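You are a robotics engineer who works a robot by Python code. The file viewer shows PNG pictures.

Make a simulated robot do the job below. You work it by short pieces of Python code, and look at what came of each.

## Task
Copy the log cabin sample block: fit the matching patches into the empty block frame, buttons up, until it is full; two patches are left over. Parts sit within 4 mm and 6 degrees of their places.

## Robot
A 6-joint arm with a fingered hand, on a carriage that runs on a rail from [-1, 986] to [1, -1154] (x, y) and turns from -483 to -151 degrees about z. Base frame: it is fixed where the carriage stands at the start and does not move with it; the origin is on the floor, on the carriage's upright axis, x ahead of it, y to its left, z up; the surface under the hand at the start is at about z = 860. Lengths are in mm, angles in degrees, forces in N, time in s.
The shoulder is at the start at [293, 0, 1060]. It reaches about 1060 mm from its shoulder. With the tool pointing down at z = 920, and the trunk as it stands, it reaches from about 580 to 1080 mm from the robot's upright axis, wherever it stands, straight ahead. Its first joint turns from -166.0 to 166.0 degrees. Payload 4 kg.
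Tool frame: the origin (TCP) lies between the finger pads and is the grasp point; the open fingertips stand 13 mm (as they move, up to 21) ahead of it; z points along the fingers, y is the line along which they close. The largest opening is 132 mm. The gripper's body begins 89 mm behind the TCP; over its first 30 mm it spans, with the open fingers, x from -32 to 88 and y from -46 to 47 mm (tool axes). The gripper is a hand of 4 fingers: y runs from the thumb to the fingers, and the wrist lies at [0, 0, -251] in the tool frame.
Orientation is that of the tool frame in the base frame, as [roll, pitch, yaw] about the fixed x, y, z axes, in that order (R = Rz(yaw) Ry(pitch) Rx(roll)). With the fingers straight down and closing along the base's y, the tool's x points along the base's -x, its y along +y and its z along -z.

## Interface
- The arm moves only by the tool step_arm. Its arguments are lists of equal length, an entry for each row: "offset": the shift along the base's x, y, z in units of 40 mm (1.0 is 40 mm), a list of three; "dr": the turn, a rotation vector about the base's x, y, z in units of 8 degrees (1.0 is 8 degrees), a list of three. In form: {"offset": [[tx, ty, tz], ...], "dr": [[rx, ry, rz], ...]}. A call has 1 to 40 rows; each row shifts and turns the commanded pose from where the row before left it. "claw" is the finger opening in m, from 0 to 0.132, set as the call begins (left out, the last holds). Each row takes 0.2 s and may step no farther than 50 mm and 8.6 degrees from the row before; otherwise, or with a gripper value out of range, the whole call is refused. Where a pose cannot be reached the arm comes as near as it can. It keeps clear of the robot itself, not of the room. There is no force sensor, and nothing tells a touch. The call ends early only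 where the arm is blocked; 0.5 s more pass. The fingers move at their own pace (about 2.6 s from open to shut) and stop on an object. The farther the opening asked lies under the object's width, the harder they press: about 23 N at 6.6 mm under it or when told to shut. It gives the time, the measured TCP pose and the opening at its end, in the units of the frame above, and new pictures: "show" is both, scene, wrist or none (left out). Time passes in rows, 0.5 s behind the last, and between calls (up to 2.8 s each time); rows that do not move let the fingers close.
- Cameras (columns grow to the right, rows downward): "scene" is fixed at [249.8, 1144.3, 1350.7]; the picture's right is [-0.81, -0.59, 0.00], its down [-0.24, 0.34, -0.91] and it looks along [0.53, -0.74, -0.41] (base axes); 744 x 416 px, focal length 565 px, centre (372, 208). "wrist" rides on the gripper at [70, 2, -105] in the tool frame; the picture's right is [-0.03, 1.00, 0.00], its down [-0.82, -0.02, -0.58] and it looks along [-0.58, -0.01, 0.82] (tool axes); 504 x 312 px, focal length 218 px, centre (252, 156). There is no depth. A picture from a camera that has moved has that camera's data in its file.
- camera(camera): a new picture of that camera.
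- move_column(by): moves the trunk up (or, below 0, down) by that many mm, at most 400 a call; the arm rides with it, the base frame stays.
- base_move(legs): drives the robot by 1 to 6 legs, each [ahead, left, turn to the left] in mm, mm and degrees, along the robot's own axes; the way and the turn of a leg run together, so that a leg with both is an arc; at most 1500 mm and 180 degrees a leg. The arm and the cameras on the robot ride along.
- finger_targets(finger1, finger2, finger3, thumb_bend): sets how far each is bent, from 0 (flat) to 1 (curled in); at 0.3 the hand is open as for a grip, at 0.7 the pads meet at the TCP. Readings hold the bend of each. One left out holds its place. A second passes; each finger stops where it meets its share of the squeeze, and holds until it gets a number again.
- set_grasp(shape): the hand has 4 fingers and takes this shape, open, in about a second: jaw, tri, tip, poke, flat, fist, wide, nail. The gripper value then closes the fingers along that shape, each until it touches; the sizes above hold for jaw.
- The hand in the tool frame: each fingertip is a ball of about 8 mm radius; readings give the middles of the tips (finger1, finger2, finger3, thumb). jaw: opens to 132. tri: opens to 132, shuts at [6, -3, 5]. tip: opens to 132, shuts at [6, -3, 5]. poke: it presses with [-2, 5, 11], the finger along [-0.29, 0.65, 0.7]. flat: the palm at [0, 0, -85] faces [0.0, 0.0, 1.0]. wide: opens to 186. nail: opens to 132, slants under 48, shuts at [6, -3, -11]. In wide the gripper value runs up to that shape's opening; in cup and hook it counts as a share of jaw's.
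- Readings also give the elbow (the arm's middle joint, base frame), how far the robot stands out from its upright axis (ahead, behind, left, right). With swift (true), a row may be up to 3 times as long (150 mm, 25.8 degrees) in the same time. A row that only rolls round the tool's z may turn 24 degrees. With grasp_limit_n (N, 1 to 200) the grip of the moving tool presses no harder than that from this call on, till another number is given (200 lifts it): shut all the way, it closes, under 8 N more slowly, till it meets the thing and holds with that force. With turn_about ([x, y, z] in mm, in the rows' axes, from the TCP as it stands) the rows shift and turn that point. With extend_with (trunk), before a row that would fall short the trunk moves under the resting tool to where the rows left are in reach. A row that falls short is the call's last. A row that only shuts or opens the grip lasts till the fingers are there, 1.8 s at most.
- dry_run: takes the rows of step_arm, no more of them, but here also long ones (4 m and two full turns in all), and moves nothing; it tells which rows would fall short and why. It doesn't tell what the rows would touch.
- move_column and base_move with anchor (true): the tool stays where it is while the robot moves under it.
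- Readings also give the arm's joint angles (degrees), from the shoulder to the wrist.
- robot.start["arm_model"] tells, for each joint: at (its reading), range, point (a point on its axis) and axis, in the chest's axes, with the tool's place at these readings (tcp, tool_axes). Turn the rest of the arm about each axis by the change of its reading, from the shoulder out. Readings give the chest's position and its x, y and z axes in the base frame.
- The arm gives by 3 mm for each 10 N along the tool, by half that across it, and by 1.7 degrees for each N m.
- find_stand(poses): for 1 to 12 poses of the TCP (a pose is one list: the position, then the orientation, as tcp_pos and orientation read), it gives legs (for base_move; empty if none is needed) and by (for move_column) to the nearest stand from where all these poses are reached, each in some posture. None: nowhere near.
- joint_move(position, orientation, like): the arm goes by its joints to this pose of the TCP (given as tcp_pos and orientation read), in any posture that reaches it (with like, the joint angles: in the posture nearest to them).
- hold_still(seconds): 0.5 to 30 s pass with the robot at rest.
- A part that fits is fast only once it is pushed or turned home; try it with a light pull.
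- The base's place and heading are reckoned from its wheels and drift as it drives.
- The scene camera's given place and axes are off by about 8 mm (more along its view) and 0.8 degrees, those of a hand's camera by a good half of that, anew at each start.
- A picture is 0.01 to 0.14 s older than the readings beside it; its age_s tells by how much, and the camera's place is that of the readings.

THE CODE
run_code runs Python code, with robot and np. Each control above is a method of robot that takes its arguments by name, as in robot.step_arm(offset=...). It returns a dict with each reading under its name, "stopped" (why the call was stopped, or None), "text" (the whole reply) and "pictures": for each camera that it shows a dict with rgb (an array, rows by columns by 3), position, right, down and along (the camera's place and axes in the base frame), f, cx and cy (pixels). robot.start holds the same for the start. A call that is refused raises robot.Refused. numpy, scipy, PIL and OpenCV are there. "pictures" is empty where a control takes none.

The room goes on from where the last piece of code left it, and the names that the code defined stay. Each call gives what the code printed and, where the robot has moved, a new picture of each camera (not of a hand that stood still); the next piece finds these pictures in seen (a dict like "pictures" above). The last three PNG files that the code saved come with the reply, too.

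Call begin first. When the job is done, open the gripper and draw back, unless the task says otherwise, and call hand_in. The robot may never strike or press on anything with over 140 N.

Request:
begin()

```text
The code runs in /workdir/runs/start0.
t: 0.0
tcp_pos: [620.1, -46.4, 1168.7]
orientation: [-180.0, -0.1, -180.0]
width: 131.8
shape: jaw
bend: [0.3, 0.3, 0.3, 0.3]
fingertips: [[17.9, 74.2, 5.2], [-18.3, 73.3, 5.3], [-18.4, -73.4, 4.6], [18.3, -73.5, 4.7]]
joint angles: [7.9, -11.2, 0.0, 116.8, 0.0, 74.4, -97.9]
elbow: [250.3, 6.7, 1482.0]
trunk travel left (down, up): [-375.0, 253.0]
robot x, y, heading: [0.1, -0.4, -0.1]
stands out: [665.0, 300.0, 1216.0, 1385.0]
chest position: [291.5, 0.3, 1059.6]
chest axes: [[1.0, 0.0, 0.0], [0.0, 1.0, 0.0], [0.0, 0.0, 1.0]]
at 0 s; pictures: scene, wrist
```

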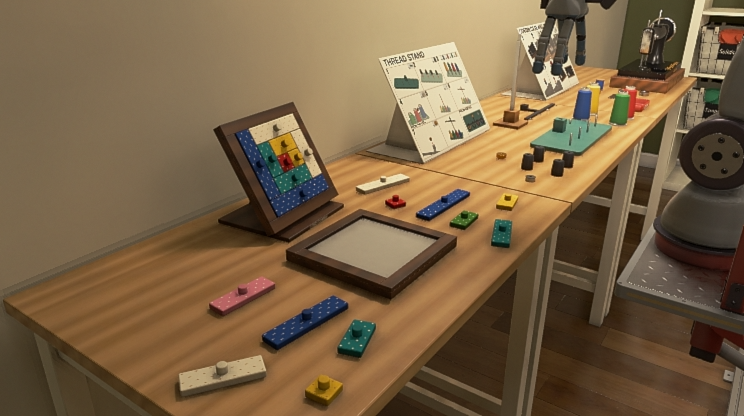

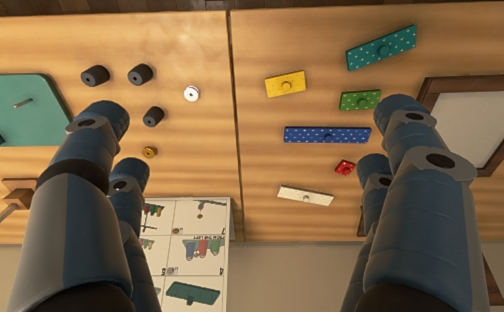

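```python
import numpy as np, cv2
from PIL import Image
s=robot.start
for k,v in s.items():
    if k not in('pictures',): print(k,v)
for c,p in s['pictures'].items():
    print(c,{k:v for k,v in p.items() if k!='rgb'})
im=s['pictures']['scene']['rgb']
Image.fromarray(im[90:250,200:360]).resize((960,960),Image.LANCZOS).save('a.png')
Image.fromarray(im[160:416,160:540]).resize((1520,1024),Image.LANCZOS).save('b.png')
```

```text
stopped None
text t: 0.0
tcp_pos: [620.1, -46.4, 1168.7]
orientation: [-180.0, -0.1, -180.0]
width: 131.8
shape: jaw
bend: [0.3, 0.3, 0.3, 0.3]
fingertips: [[17.9, 74.2, 5.2], [-18.3, 73.3, 5.3], [-18.4, -73.4, 4.6], [18.3, -73.5, 4.7]]
joint angles: [7.9, -11.2, 0.0, 116.8, 0.0, 74.4, -97.9]
elbow: [250.3, 6.7, 1482.0]
trunk travel left (down, up): [-375.0, 253.0]
robot x, y, heading: [0.1, -0.4, -0.1]
stands out: [665.0, 300.0, 1216.0, 1385.0]
chest position: [291.5, 0.3, 1059.6]
chest axes: [[1.0, 0.0, 0.0], [0.0, 1.0, 0.0], [0.0, 0.0, 1.0]]
t 0.0
tcp_pos [620.1, -46.4, 1168.7]
orientation [-180.0, -0.1, -180.0]
width 131.8
shape jaw
bend [0.3, 0.3, 0.3, 0.3]
fingertips [[17.9, 74.2, 5.2], [-18.3, 73.3, 5.3], [-18.4, -73.4, 4.6], [18.3, -73.5, 4.7]]
joint angles [7.9, -11.2, 0.0, 116.8, 0.0, 74.4, -97.9]
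elbow [250.3, 6.7, 1482.0]
trunk travel left (down, up) [-375.0, 253.0]
robot x, y, heading [0.1, -0.4, -0.1]
stands out [665.0, 300.0, 1216.0, 1385.0]
chest position [291.5, 0.3, 1059.6]
chest axes [[1.0, 0.0, 0.0], [0.0, 1.0, 0.0], [0.0, 0.0, 1.0]]
arm_model {'at': [7.92, -11.17, 0.0, 116.82, -0.01, 74.36, -97.92], 'range': [[-164.0, 164.0], [-84.0, 118.0], [0.0, 0.0], [2.0, 147.0], [-164.0, 164.0], [-115.0, 115.0], [-172.0, 172.0]], 'point': [[0.0, 0.0, -162.5], [0.0, 0.0, 0.0], [-24.4, 3.4, 124.8], [-42.5, 5.9, 423.7], [83.0, -11.5, 429.8], [326.9, -45.4, 360.9], [326.9, -45.5, 290.9]], 'axis': [[0.0, 0.0, -1.0], [0.1377, 0.9905, 0.0], [0.0, 0.0, 0.0], [0.1377, 0.9905, 0.0], [0.9538, -0.1326, -0.2697], [0.1377, 0.9905, -0.0001], [-0.0001, -0.0001, -1.0]], 'slides': [False, False, False, False, False, False, False], 'tcp': [326.8, -45.5, 109.6], 'tool_axes': [[-1.0, -0.0001, 0.0001], [-0.0001, 1.0, -0.0001], [-0.0001, -0.0001, -1.0]]}
scene {'position': array([ 249.8, 1144.3, 1350.7]), 'right': array([-0.8094, -0.5873,  0.    ]), 'down': array([-0.2433,  0.3353, -0.9102]), 'along': array([ 0.5346, -0.7367, -0.4142]), 'f': 564.7, 'cx': 372.0, 'cy': 208.0, 'age_s': 0.024}
wrist {'position': array([ 549.7,  -44.2, 1273.8]), 'right': array([ 2.460e-02,  9.997e-01, -2.000e-04]), 'down': array([ 0.816 , -0.0199,  0.5776]), 'along': array([ 0.5775, -0.0144, -0.8163]), 'f': 218.2, 'cx': 252.0, 'cy': 156.0, 'age_s': 0.029}
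at 0 s; pictures: a.png, b.png
```

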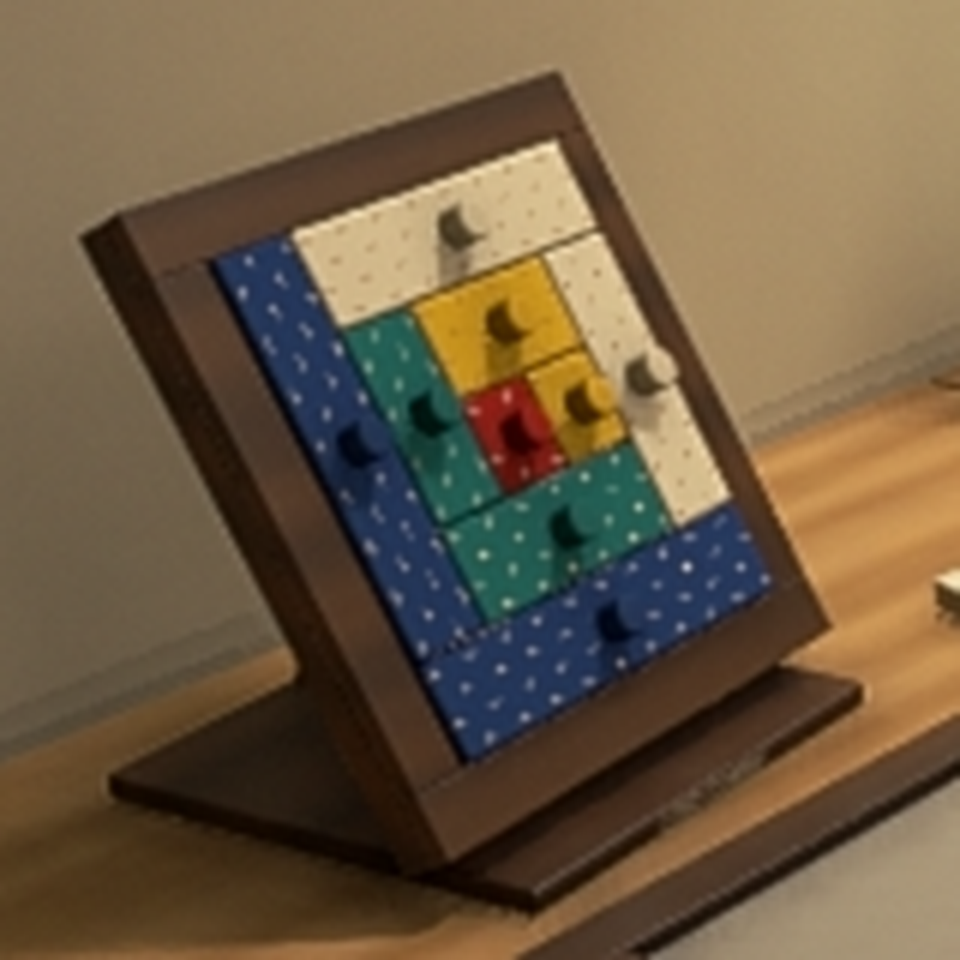

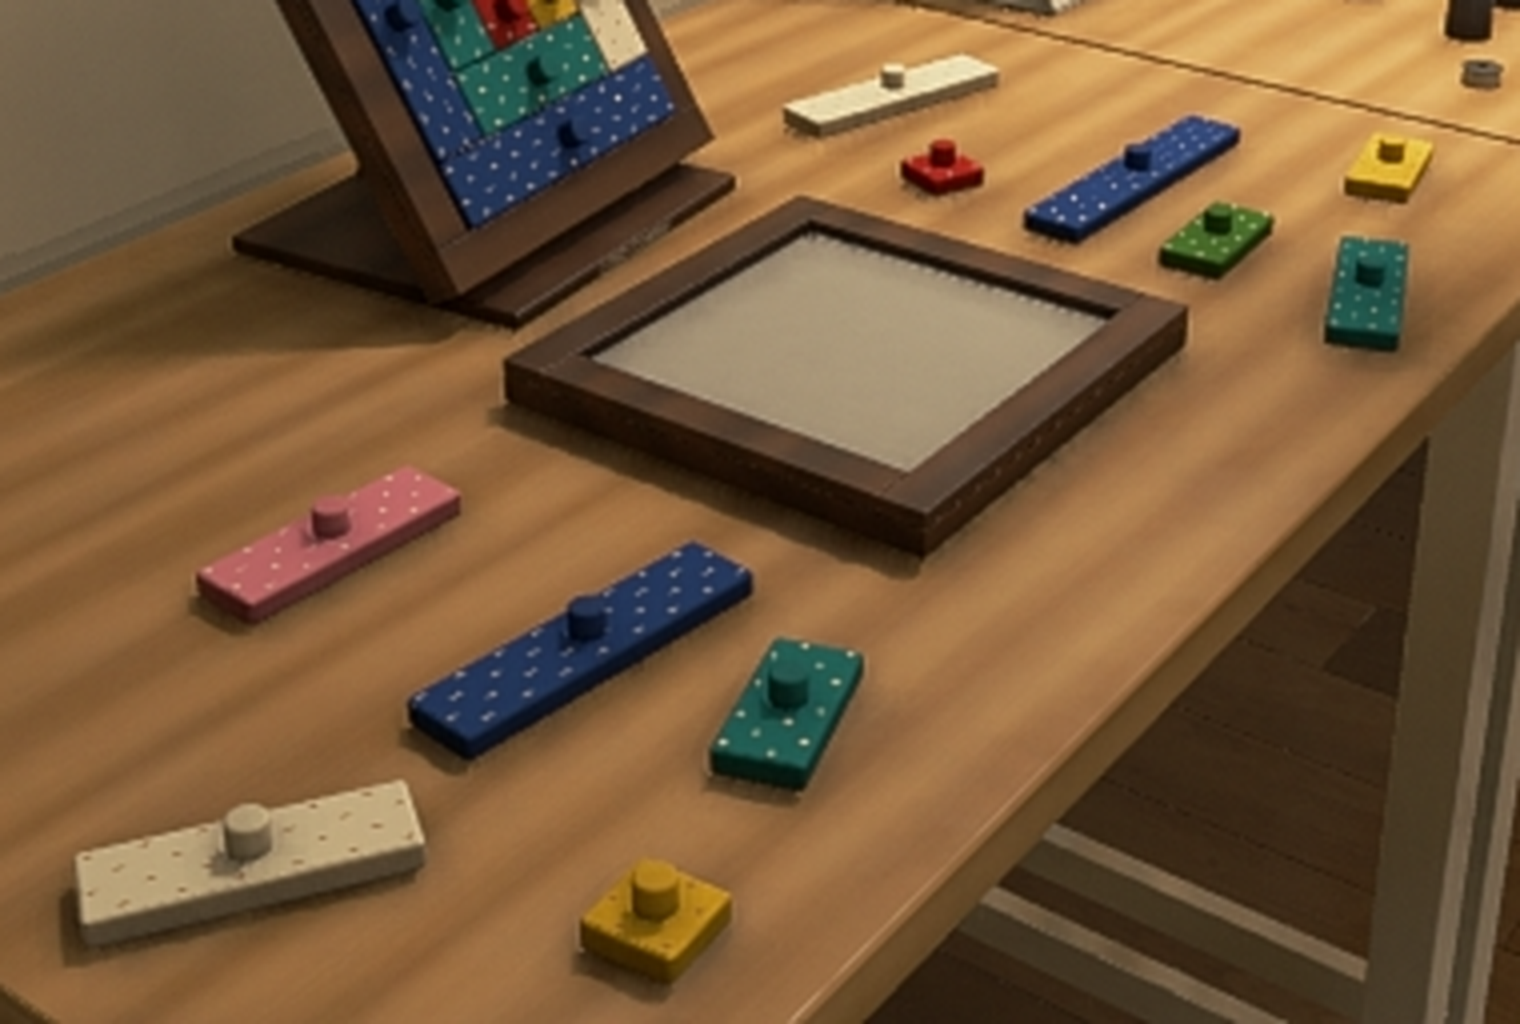

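```python
def ray(p,u,v):
    d=p['along']+p['right']*(u-p['cx'])/p['f']+p['down']*(v-p['cy'])/p['f']
    return d
def bp(p,u,v,z):
    d=ray(p,u,v); t=(z-p['position'][2])/d[2]; return p['position']+t*d
def proj(p,X):
    d=np.asarray(X,float)-p['position']
    w=d@p['along']
    return np.stack([p['cx']+p['f']*(d@p['right'])/w,p['cy']+p['f']*(d@p['down'])/w],-1)
S0=s['pictures']['scene']; W0=s['pictures']['wrist']
B=lambda x,y:(160+x/4,160+y/4)
pts={'cream4':(892,75),'red':(943,150),'blue5':(1138,152),'green':(1218,213),'yel2':(1391,146),'teal3':(1370,265),'pink':(330,508),'blue4':(586,608),'teal2':(788,675),'cream3':(247,818),'yel1':(655,875)}
for k,v in pts.items(): print(k,bp(S0,*B(*v),882).round())
for v in [(805,198),(1187,308),(925,515),(505,362),(812,222),(1120,312),(907,470),(580,353)]: print(bp(S0,*B(*v),878).round())
for v in [(235,245),(515,325),(735,185)]: print('stand',bp(S0,*B(*v),862).round())
for k,v in {'cream4':(307,198),'red':(345,168),'blue5':(328,136),'green':(362,101),'yel2':(286,85),'teal3':(384,49)}.items(): print(k,bp(W0,*v,878).round())
for v in [(5,297),(571,204),(352,153),(175,415)]: print('table',bp(S0,*v,860).round())
```

```text
cream4 [928. 167. 882.]
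red [846. 239. 882.]
blue5 [762. 181. 882.]
green [693. 224. 882.]
yel2 [658.  96. 882.]
teal3 [609. 234. 882.]
pink [844. 664. 882.]
blue4 [720. 655. 882.]
teal2 [638. 644. 882.]
cream3 [730. 801. 882.]
yel1 [610. 746. 882.]
[873. 322. 878.]
[661. 316. 878.]
[660. 529. 878.]
[876. 535. 878.]
[853. 343. 878.]
[683. 337. 878.]
[684. 506. 878.]
[855. 510. 878.]
stand [1090.  505.  862.]
stand [918. 486. 862.]
stand [934. 303. 862.]
cream4 [965.  87. 878.]
red [869. 163. 878.]
blue5 [782. 109. 878.]
green [708. 159. 878.]
yel2 [674.  14. 878.]
teal3 [619. 172. 878.]
table [1149.  878.  860.]
table [552.   6. 860.]
table [1135.   16.  860.]
table [727. 876. 860.]
at 0 s; pictures: none, as the robot has not moved
```

```python
def tri(obs):
    A=np.zeros((3,3));b=np.zeros(3)
    for p,u,v in obs:
        d=ray(p,u,v);d/=np.linalg.norm(d);M=np.eye(3)-np.outer(d,d);A+=M;b+=M@p['position']
    X=np.linalg.solve(A,b)
    return X,[ (proj(p,X)-[u,v]).round(1) for p,u,v in obs]
for k,v in {'cream4':(307,198),'red':(345,168),'blue5':(328,136),'green':(362,101),'yel2':(286,85),'teal3':(384,49)}.items(): print(k,tri([(W0,*v),(S0,*B(*pts[k]))]))
Image.fromarray(W0['rgb']).resize((1512,936),Image.LANCZOS).save('a.png')
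```

```text
cream4 (array([984.10774878,  93.53835028, 851.3285252 ]), [array([-0.4, -2.4]), array([-1.6, -2.2])])
red (array([888.39164497, 176.19487293, 850.82766928]), [array([-0.2, -0.8]), array([-0.6, -0.7])])
blue5 (array([796.4794226 , 118.22937124, 851.92930034]), [array([-0.1, -0.5]), array([-0.4, -0.4])])
green (array([717.76645316, 171.46703996, 854.91968552]), [array([0. , 0.4]), array([0.3, 0.2])])
yel2 (array([686.22627342,  19.22513971, 847.02907142]), [array([0.2, 1.2]), array([0.9, 0.4])])
teal3 (array([625.3612565 , 184.73088115, 856.1754238 ]), [array([0.1, 1.7]), array([1.3, 0.5])])
at 0 s; pictures: a.png
```

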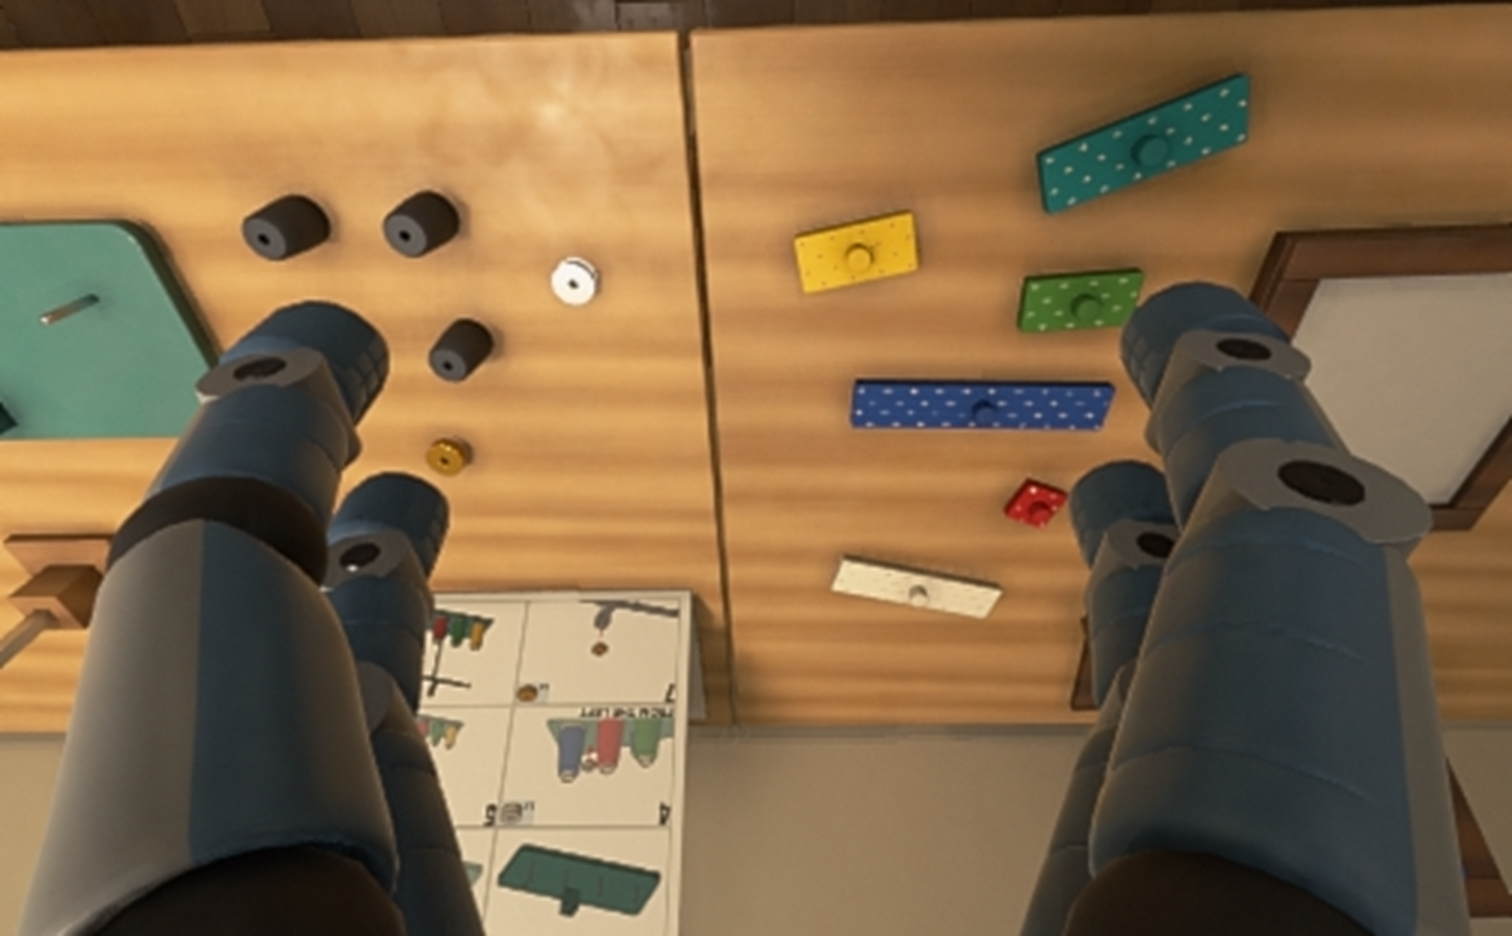

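```python
print(robot.find_stand(poses=[[985,93,850,180,0,180],[686,19,850,180,0,180],[625,185,850,180,0,180],[745,780,850,180,0,180],[620,730,850,180,0,180],[790,390,850,180,0,180]])['text'])
r=robot.base_move(legs=[[0,370,0]]);print(r['text'])
```

```text
legs: [[-0.3, 301.1, 0.0]]
by: 0.0
t: 2.5
tcp_pos: [619.9, 328.3, 1169.6]
orientation: [-180.0, -0.1, -179.9]
width: 131.8
shape: jaw
bend: [0.3, 0.3, 0.3, 0.3]
fingertips: [[17.9, 74.2, 5.2], [-18.3, 73.3, 5.3], [-18.4, -73.4, 4.6], [18.3, -73.5, 4.7]]
joint angles: [7.9, -11.2, 0.0, 116.8, 0.0, 74.4, -97.9]
elbow: [248.0, 377.9, 1482.1]
trunk travel left (down, up): [-375.0, 253.0]
robot x, y, heading: [-1.4, 375.4, -0.2]
stands out: [665.0, 300.0, 843.0, 1757.0]
chest position: [292.3, 373.2, 1059.1]
chest axes: [[1.0, 0.0014, 0.0], [-0.0014, 1.0, 0.0], [0.0, 0.0, 1.0]]
at 2 s; pictures: scene, wrist
```

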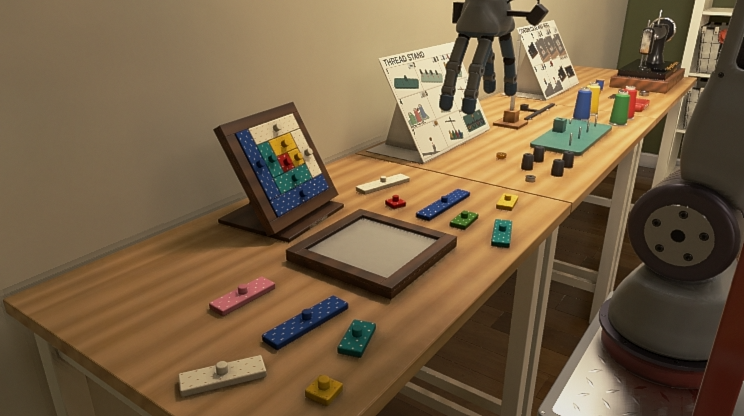

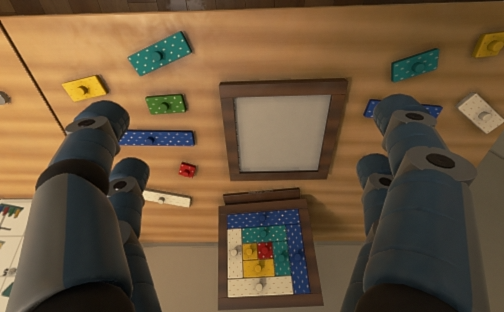

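```python
from scipy.spatial.transform import Rotation as Rot
import pickle
last=r
def Rof(o): return Rot.from_euler('xyz',o,degrees=True)
def Rdown(yaw=0,tilt=0):
    # tool pointing down, turned by yaw about base z from the start posture; tilt about tool y
    return Rot.from_euler('z',yaw,degrees=True)*Rot.from_euler('y',tilt,degrees=True)*Rof([180,0,180])
def rows(p0,R0,p1,R1,step=35,astep=7):
    d=np.array(p1,float)-np.array(p0,float); rv=(R1*R0.inv()).as_rotvec(degrees=True)
    n=int(max(1,np.ceil(np.linalg.norm(d)/step),np.ceil(np.linalg.norm(rv)/astep)))
    return [list(d/n/40)]*n,[list(rv/n/8)]*n
def cur(): return np.array(last['tcp_pos']),Rof(last['orientation'])
def brief(r): 
    print('t',r['t'],'pos',r['tcp_pos'],'ori',r['orientation'],'w',r['width'],'stop',r['stopped'],'j',r['joint angles'])
def go(p,R=None,step=35,astep=7,show=None,hold=0,quiet=False,**kw):
    global last
    p0,R0=cur()
    if R is None:R=R0
    o,d=rows(p0,R0,p,R,step,astep)
    o+= [[0,0,0]]*hold; d+=[[0,0,0]]*hold
    while o:
        a=dict(offset=o[:40],dr=d[:40],**kw)
        if show and len(o)<=40:a['show']=show
        last=robot.step_arm(**a); o=o[40:];d=d[40:]
        if last['stopped']: print('STOPPED',last['stopped']);break
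    if not quiet: brief(last)
    return last
def dry(p,R):
    p0,R0=cur();o,d=rows(p0,R0,p,R)
    return robot.dry_run(offset=o,dr=d)['text']
for P in [[985,93,850],[686,19,850],[625,185,850],[745,780,850],[620,730,850],[790,390,850],[690,390,850]]:
    print(P,dry(P,Rdown()))
W1=seen['wrist']
Image.fromarray(W1['rgb'][170:312,190:350]).resize((1120,994),Image.LANCZOS).rotate(180).save('a.png')
```

```text
[985, 93, 850] every row is in reach
fingertips at the last pose, as now bent (base frame): [[967.0, 167.0, 844.0], [1003.0, 167.0, 844.0], [1002.0, 19.0, 844.0], [966.0, 19.0, 844.0]]
[686, 19, 850] every row is in reach
fingertips at the last pose, as now bent (base frame): [[668.0, 92.0, 844.0], [704.0, 92.0, 844.0], [704.0, -56.0, 844.0], [668.0, -56.0, 844.0]]
[625, 185, 850] every row is in reach
fingertips at the last pose, as now bent (base frame): [[607.0, 259.0, 844.0], [643.0, 259.0, 844.0], [643.0, 111.0, 844.0], [607.0, 111.0, 844.0]]
[745, 780, 850] every row is in reach
fingertips at the last pose, as now bent (base frame): [[728.0, 854.0, 845.0], [764.0, 854.0, 845.0], [763.0, 706.0, 845.0], [727.0, 706.0, 845.0]]
[620, 730, 850] every row is in reach
fingertips at the last pose, as now bent (base frame): [[602.0, 804.0, 845.0], [638.0, 804.0, 845.0], [638.0, 656.0, 845.0], [602.0, 656.0, 845.0]]
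[790, 390, 850] every row is in reach
fingertips at the last pose, as now bent (base frame): [[772.0, 463.0, 844.0], [808.0, 463.0, 844.0], [808.0, 315.0, 844.0], [772.0, 315.0, 844.0]]
[690, 390, 850] every row is in reach
fingertips at the last pose, as now bent (base frame): [[672.0, 464.0, 844.0], [708.0, 464.0, 844.0], [708.0, 316.0, 844.0], [672.0, 316.0, 844.0]]
at 2 s; pictures: scene, wrist, a.png
```

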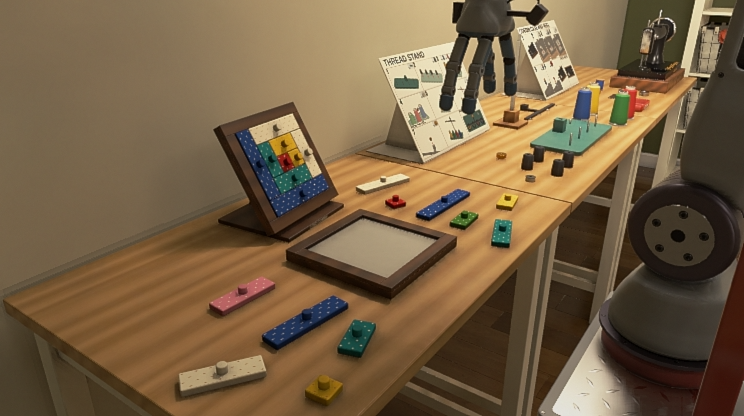

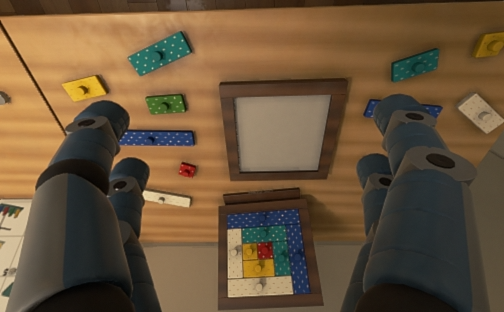

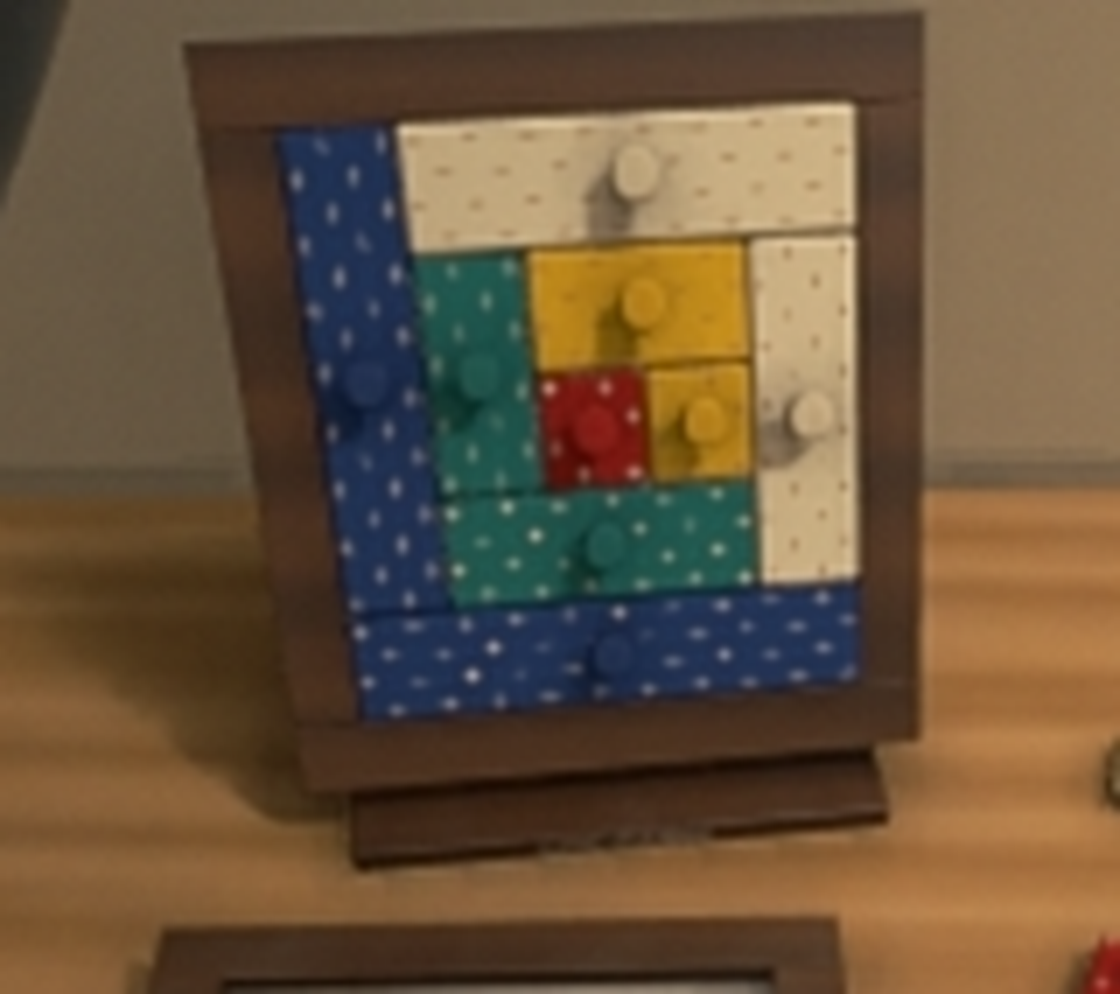

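```python
views=[]
def snap(tag=''):
    r=robot.camera(camera='wrist'); p=dict(r['pictures']['wrist'])
    p['tcp']=np.array(r.get('tcp_pos',last['tcp_pos']),float);p['ori']=np.array(r.get('orientation',last['orientation']),float);p['tag']=tag
    views.append(p); return p
r=robot.set_grasp(shape='wide');last=r;print(r['text'])
p=snap('v0')
print({k:v for k,v in p.items() if k!='rgb'})
go([760,390,1050],Rdown(0),hold=2);snap('v1')
go([800,390,980],Rdown(0,15),hold=2);snap('v2')
def sheet(vs,name,cols=2,sc=1.5):
    ims=[np.array(Image.fromarray(v['rgb']).resize((int(504*sc),int(312*sc)),Image.LANCZOS)) for v in vs]
    while len(ims)%cols: ims.append(ims[0]*0)
    Image.fromarray(np.vstack([np.hstack(ims[i:i+cols]) for i in range(0,len(ims),cols)])).save(name)
sheet(views,'a.png')
```

```text
t: 3.4
tcp_pos: [619.6, 328.4, 1169.7]
orientation: [-180.0, -0.1, -179.9]
width: 185.0
shape: wide
bend: [0.03, 0.03, 0.03, 0.0]
fingertips: [[18.4, 100.9, -11.9], [-18.2, 101.0, -12.3], [-17.4, -100.7, -13.2], [17.8, -99.8, -13.6]]
joint angles: [7.9, -11.2, 0.0, 116.8, 0.0, 74.4, -97.9]
elbow: [248.0, 377.9, 1482.1]
trunk travel left (down, up): [-375.0, 253.0]
robot x, y, heading: [-1.6, 371.5, 0.2]
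stands out: [665.0, 300.0, 842.0, 1758.0]
chest position: [292.5, 374.0, 1058.7]
chest axes: [[1.0, 0.0014, 0.0], [-0.0014, 1.0, 0.0], [0.0, 0.0, 1.0]]
{'position': array([ 549.3,  331.1, 1275.4]), 'right': array([ 2.360e-02,  9.997e-01, -4.000e-04]), 'down': array([ 0.8155, -0.019 ,  0.5786]), 'along': array([ 0.5784, -0.0141, -0.8156]), 'f': 218.2, 'cx': 252.0, 'cy': 156.0, 'age_s': 0.026, 'tcp': array([ 619.6,  328.4, 1169.7]), 'ori': array([-1.800e+02, -1.000e-01, -1.799e+02]), 'tag': 'v0'}
t 5.2 pos [759.9, 389.7, 1049.6] ori [-180.0, -0.1, -179.9] w 185.0 stop None j [-1.9, 12.0, 0.0, 109.9, 0.0, 58.1, -88.1]
t 6.4 pos [800.5, 389.8, 980.6] ori [-179.8, -14.8, -179.9] w 185.0 stop None j [-1.6, 29.3, 0.0, 96.2, 0.3, 69.3, -88.5]
at 6 s; pictures: scene, wrist, a.png
```

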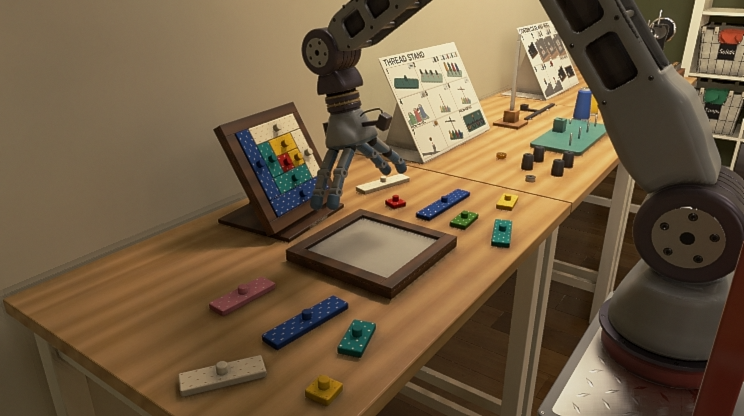

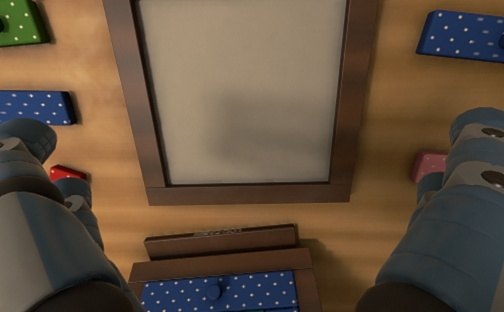

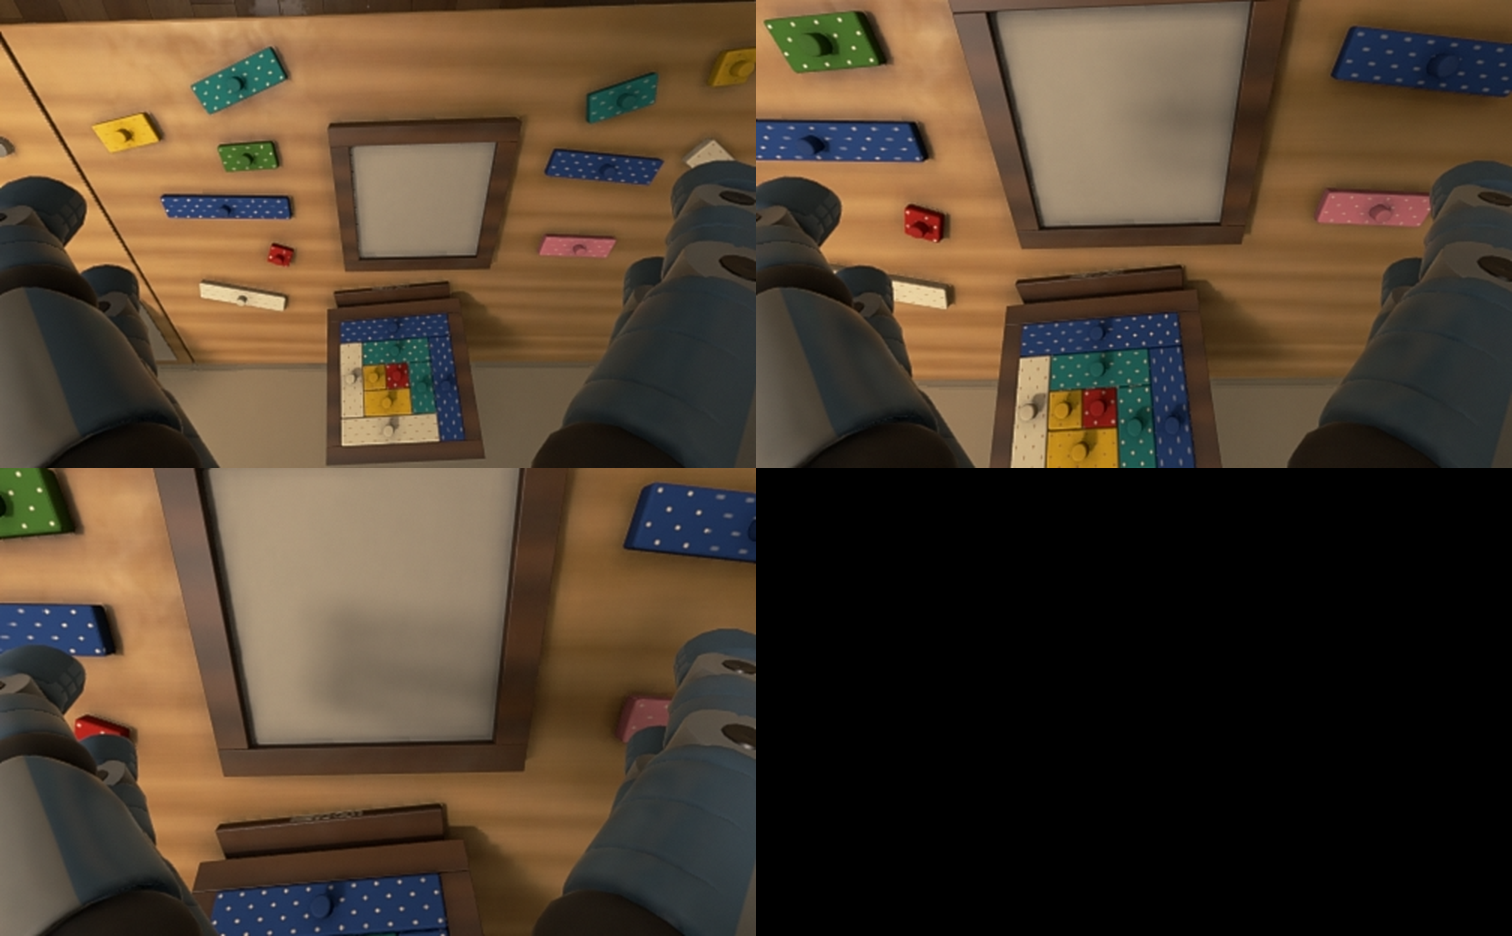

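```python
go([690,390,1000],Rdown(0),hold=2);snap('v3')
go([720,330,1000],Rdown(45),hold=2);snap('v4')
go([780,300,1000],Rdown(90),hold=2);snap('v5')
go([720,400,1030],Rdown(0),hold=2)
go([720,460,1000],Rdown(-45),hold=2);snap('v6')
go([780,480,1000],Rdown(-70),hold=2);snap('v7')
go([700,390,950],Rdown(0),hold=2);snap('v8')
sheet(views[3:],'a.png')
```

```text
t 7.9 pos [689.0, 390.3, 998.3] ori [179.8, 0.1, 179.8] w 185.0 stop None j [-2.2, 7.2, 0.0, 125.5, 0.2, 47.2, -87.6]
t 9.8 pos [721.4, 330.6, 1000.1] ori [179.7, -0.1, -135.0] w 185.0 stop None j [6.0, 11.2, 0.0, 119.8, 0.1, 49.4, -140.9]
t 11.3 pos [762.7, 310.3, 1000.9] ori [-179.7, -0.8, -103.7] w 185.0 stop None j [7.3, 16.1, 0.0, 112.8, -1.0, 51.0, -172.8]
t 14.0 pos [720.8, 401.5, 1028.0] ori [-179.9, -0.2, 179.6] w 185.0 stop None j [-3.7, 8.7, 0.0, 118.0, -0.2, 53.3, -85.8]
t 16.0 pos [718.2, 458.7, 1000.8] ori [179.8, 0.2, 135.1] w 185.0 stop None j [-11.3, 11.4, 0.0, 119.6, 0.0, 48.8, -33.8]
t 17.3 pos [782.5, 480.6, 998.2] ori [-179.7, 0.2, 110.0] w 185.0 stop None j [-12.3, 19.3, 0.0, 108.1, -0.2, 52.9, -7.6]
t 20.0 pos [698.3, 390.7, 951.6] ori [179.9, -0.5, -179.8] w 185.0 stop None j [-2.3, 12.9, 0.0, 126.8, 0.2, 40.8, -88.0]
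at 20 s; pictures: scene, wrist, a.png
```

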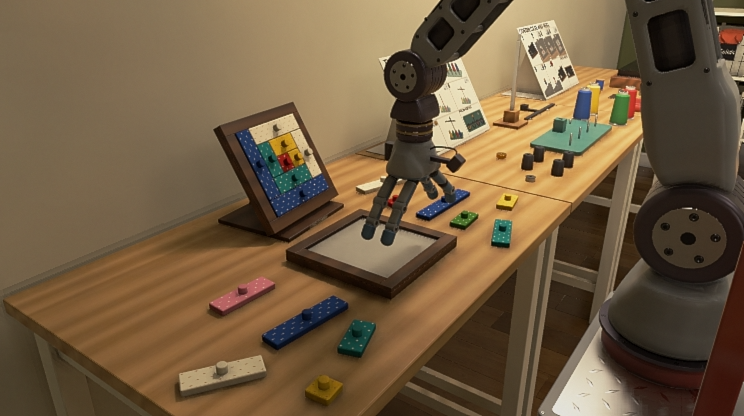

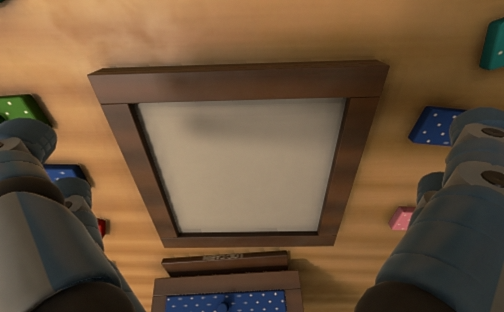

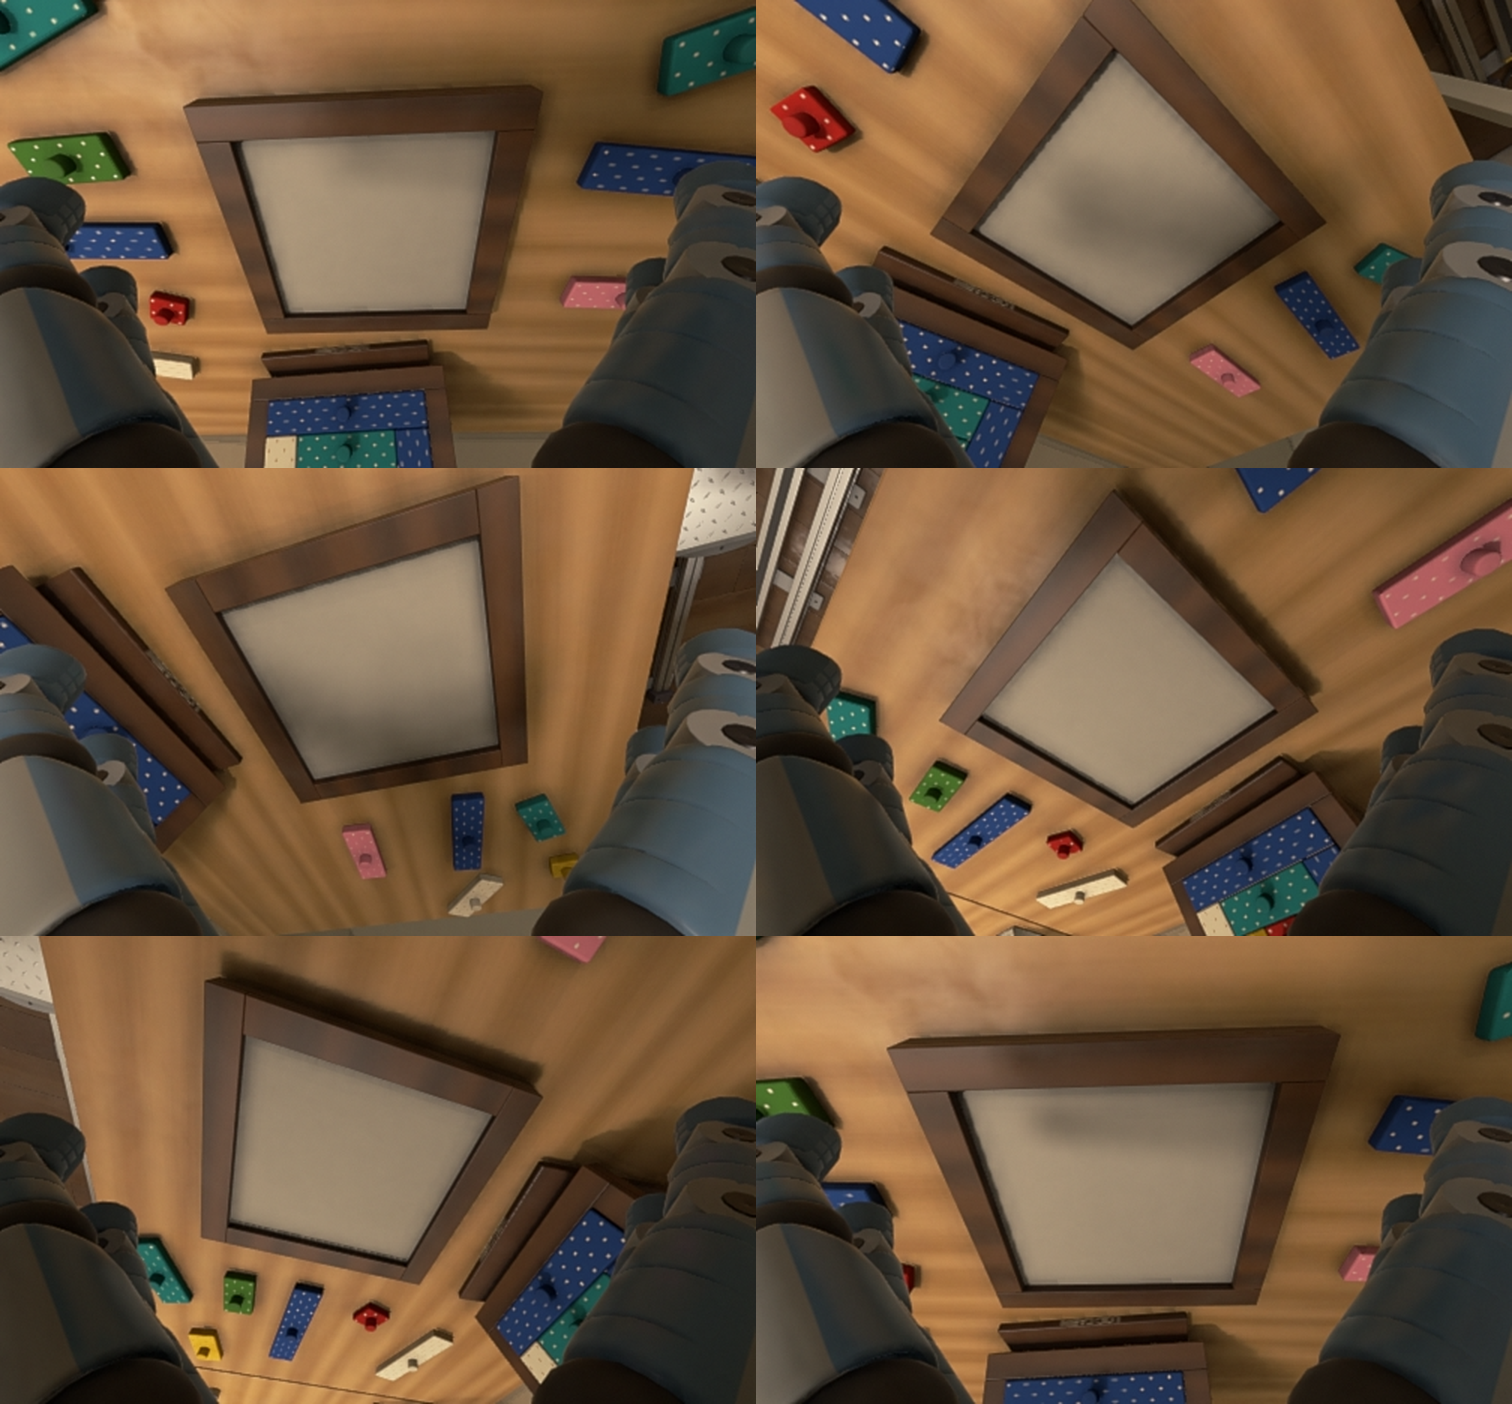

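```python
from scipy.optimize import least_squares
from scipy import ndimage as ndi
man={3:((0,0),{'nr':(184,107),'nl':(542,93),'fl':(488,328),'fr':(267,333)}),
4:((756,0),{'fr':(931,233),'fl':(1134,349),'nl':(1326,222)}),
5:((0,468),{'fr':(166,589),'nr':(519,477),'nl':(527,763),'fl':(302,802)}),
6:((756,468),{'nl':(1115,491),'nr':(940,720),'fr':(1133,827),'fl':(1317,711)}),
7:((0,936),{'nl':(205,980),'nr':(201,1238),'fr':(417,1284),'fl':(541,1098)}),
8:((756,936),{'nr':(888,1049),'nl':(1340,1034),'fl':(1256,1304),'fr':(1003,1307)}),
0:((0,0),{'nr':(329,126),'nl':(521,120),'fl':(490,268),'fr':(345,270)}),
1:((756,0),{'fl':(1243,243),'fr':(1021,248)}),
2:((0,468),{'fl':(524,770),'fr':(224,776)})}
def corr(p,c,e=None):
    M=np.stack([p['right'],p['down'],p['along']],1)
    U,_,Vt=np.linalg.svd(M);M=U@Vt
    pos=p['position']+M@c[:3]; M2=M@Rot.from_rotvec(c[3:6],degrees=True).as_matrix()
    if e is not None:
        Re=Rot.from_rotvec(e[3:6],degrees=True).as_matrix()
        pos=p['tcp']+Re@(pos-p['tcp'])+e[:3];M2=Re@M2
    q=dict(p);q.update(position=pos,right=M2[:,0],down=M2[:,1],along=M2[:,2],f=p['f']*(1+(c[6] if len(c)>6 else 0)))
    return q
sg={'nr':(-1,-1),'nl':(-1,1),'fl':(1,1),'fr':(1,-1)}
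def R2(a): a=np.radians(a);return np.array([[np.cos(a),-np.sin(a)],[np.sin(a),np.cos(a)]])
def res(x):
    c=x[:6];fx,fy,fz,fa,hs=x[6:11];out=[]
    for i,(o,d) in man.items():
        q=corr(views[i],c)
        for k,uv in d.items():
            P=np.r_[np.array([fx,fy])+R2(fa)@np.array(sg[k])*hs,fz]
            out+=list(proj(q,P)-(np.array(uv)-o)/1.5)
    return np.r_[out,c[:3]/5*0.7,c[3:]/0.5*0.7]
sol=least_squares(res,[0]*6+[790,390,850,0,110]);print(sol.x.round(2));print(sol.fun.round(1))
for v in views:
    Rt=Rof(v['ori']).as_matrix()
    print((Rt.T@(v['position']-v['tcp'])).round(1),(Rt.T@v['along']).round(4),(Rt.T@v['right']).round(4))
```

```text
[ 2.2200e+00 -1.0300e+00  5.3800e+00 -2.2000e-01 -4.1000e-01 -7.0000e-02
  7.8358e+02  3.8161e+02  8.8369e+02  2.8000e-01  1.1237e+02]
[-0.5 -0.5  0.3 -0.8 -1.1 -0.1 -0.  -0.2  0.1  0.8 -0.5  0.4 -0.1  0.7
  0.1  0.5  0.3  0.2  0.7 -0.3  0.1  0.8 -0.3  0.3  0.4 -0.2  0.1 -0.1
  0.5 -0.1  0.2  0.7  0.1 -0.7  1.3 -0.4  0.5 -0.8 -0.4 -0.8  0.3  0.3
 -0.1 -0.  -0.   0.1 -0.5  0.7 -0.1  0.9 -0.7 -0.6  0.2 -0.1 -1.3  0.4
  0.4  0.1 -0.6 -0.1  0.3 -0.8  0.3 -0.1  0.8 -0.3 -0.6 -0.1]
[  70.5    2.8 -105.6] [-0.5798 -0.0151  0.8146] [-2.530e-02  9.997e-01  4.000e-04]
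[  70.2    1.5 -104.8] [-0.5777 -0.0152  0.8161] [-2.530e-02  9.997e-01  8.000e-04]
[  70.8    1.4 -105.4] [-0.5764 -0.0149  0.817 ] [-2.710e-02  9.997e-01 -9.000e-04]
[  69.8    2.3 -105.7] [-0.5767 -0.0165  0.8168] [-2.740e-02  9.996e-01  8.000e-04]
[  70.8    2.  -105.8] [-0.5759 -0.0163  0.8173] [-2.760e-02  9.996e-01  5.000e-04]
[  68.9    1.  -104.2] [-0.5774 -0.0144  0.8163] [-0.0273  0.9996 -0.0015]
[  70.6    1.  -105.7] [-0.576  -0.014   0.8174] [-2.520e-02  9.997e-01 -5.000e-04]
[  70.8   -1.1 -106.6] [-0.5763 -0.0126  0.8171] [-0.0247  0.9997 -0.0018]
[  70.5    1.9 -105.8] [-0.5767 -0.0139  0.8169] [-2.480e-02  9.997e-01 -5.000e-04]
at 20 s; pictures: none, as the robot has not moved
```

```python
np.set_printoptions(suppress=True,linewidth=160)
r=robot.camera(camera='wrist');print(r.keys());print(r['pictures']['wrist']['position'],views[-1]['position'])
def zoom(p,box,sc,name,lines=None,gain=1):
    x0,y0,x1,y1=box
    im=Image.fromarray(np.clip(p['rgb'][y0:y1,x0:x1].astype(float)*gain,0,255).astype(np.uint8)).resize((int((x1-x0)*sc),int((y1-y0)*sc)),Image.BICUBIC)
    a=np.array(im)
    for L in lines or []:
        uv=(proj(p,np.array(L))-[x0,y0])*sc-0.5
        cv2.polylines(a,[np.round(uv*16).astype(np.int32)],False,(255,0,255),1,cv2.LINE_AA,4)
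    if name: Image.fromarray(a).save(name)
    return a
zoom(views[8],(70,45,410,265),4.5,'a.png',gain=1.4)
zoom(views[4],(0,0,400,250),4,'b.png',gain=1.4);
```

```text
dict_keys(['stopped', 'text', 'taken', 'pictures'])
[ 628.7  392.2 1058. ] [ 628.7  392.2 1058. ]
at 20 s; pictures: a.png, b.png
```

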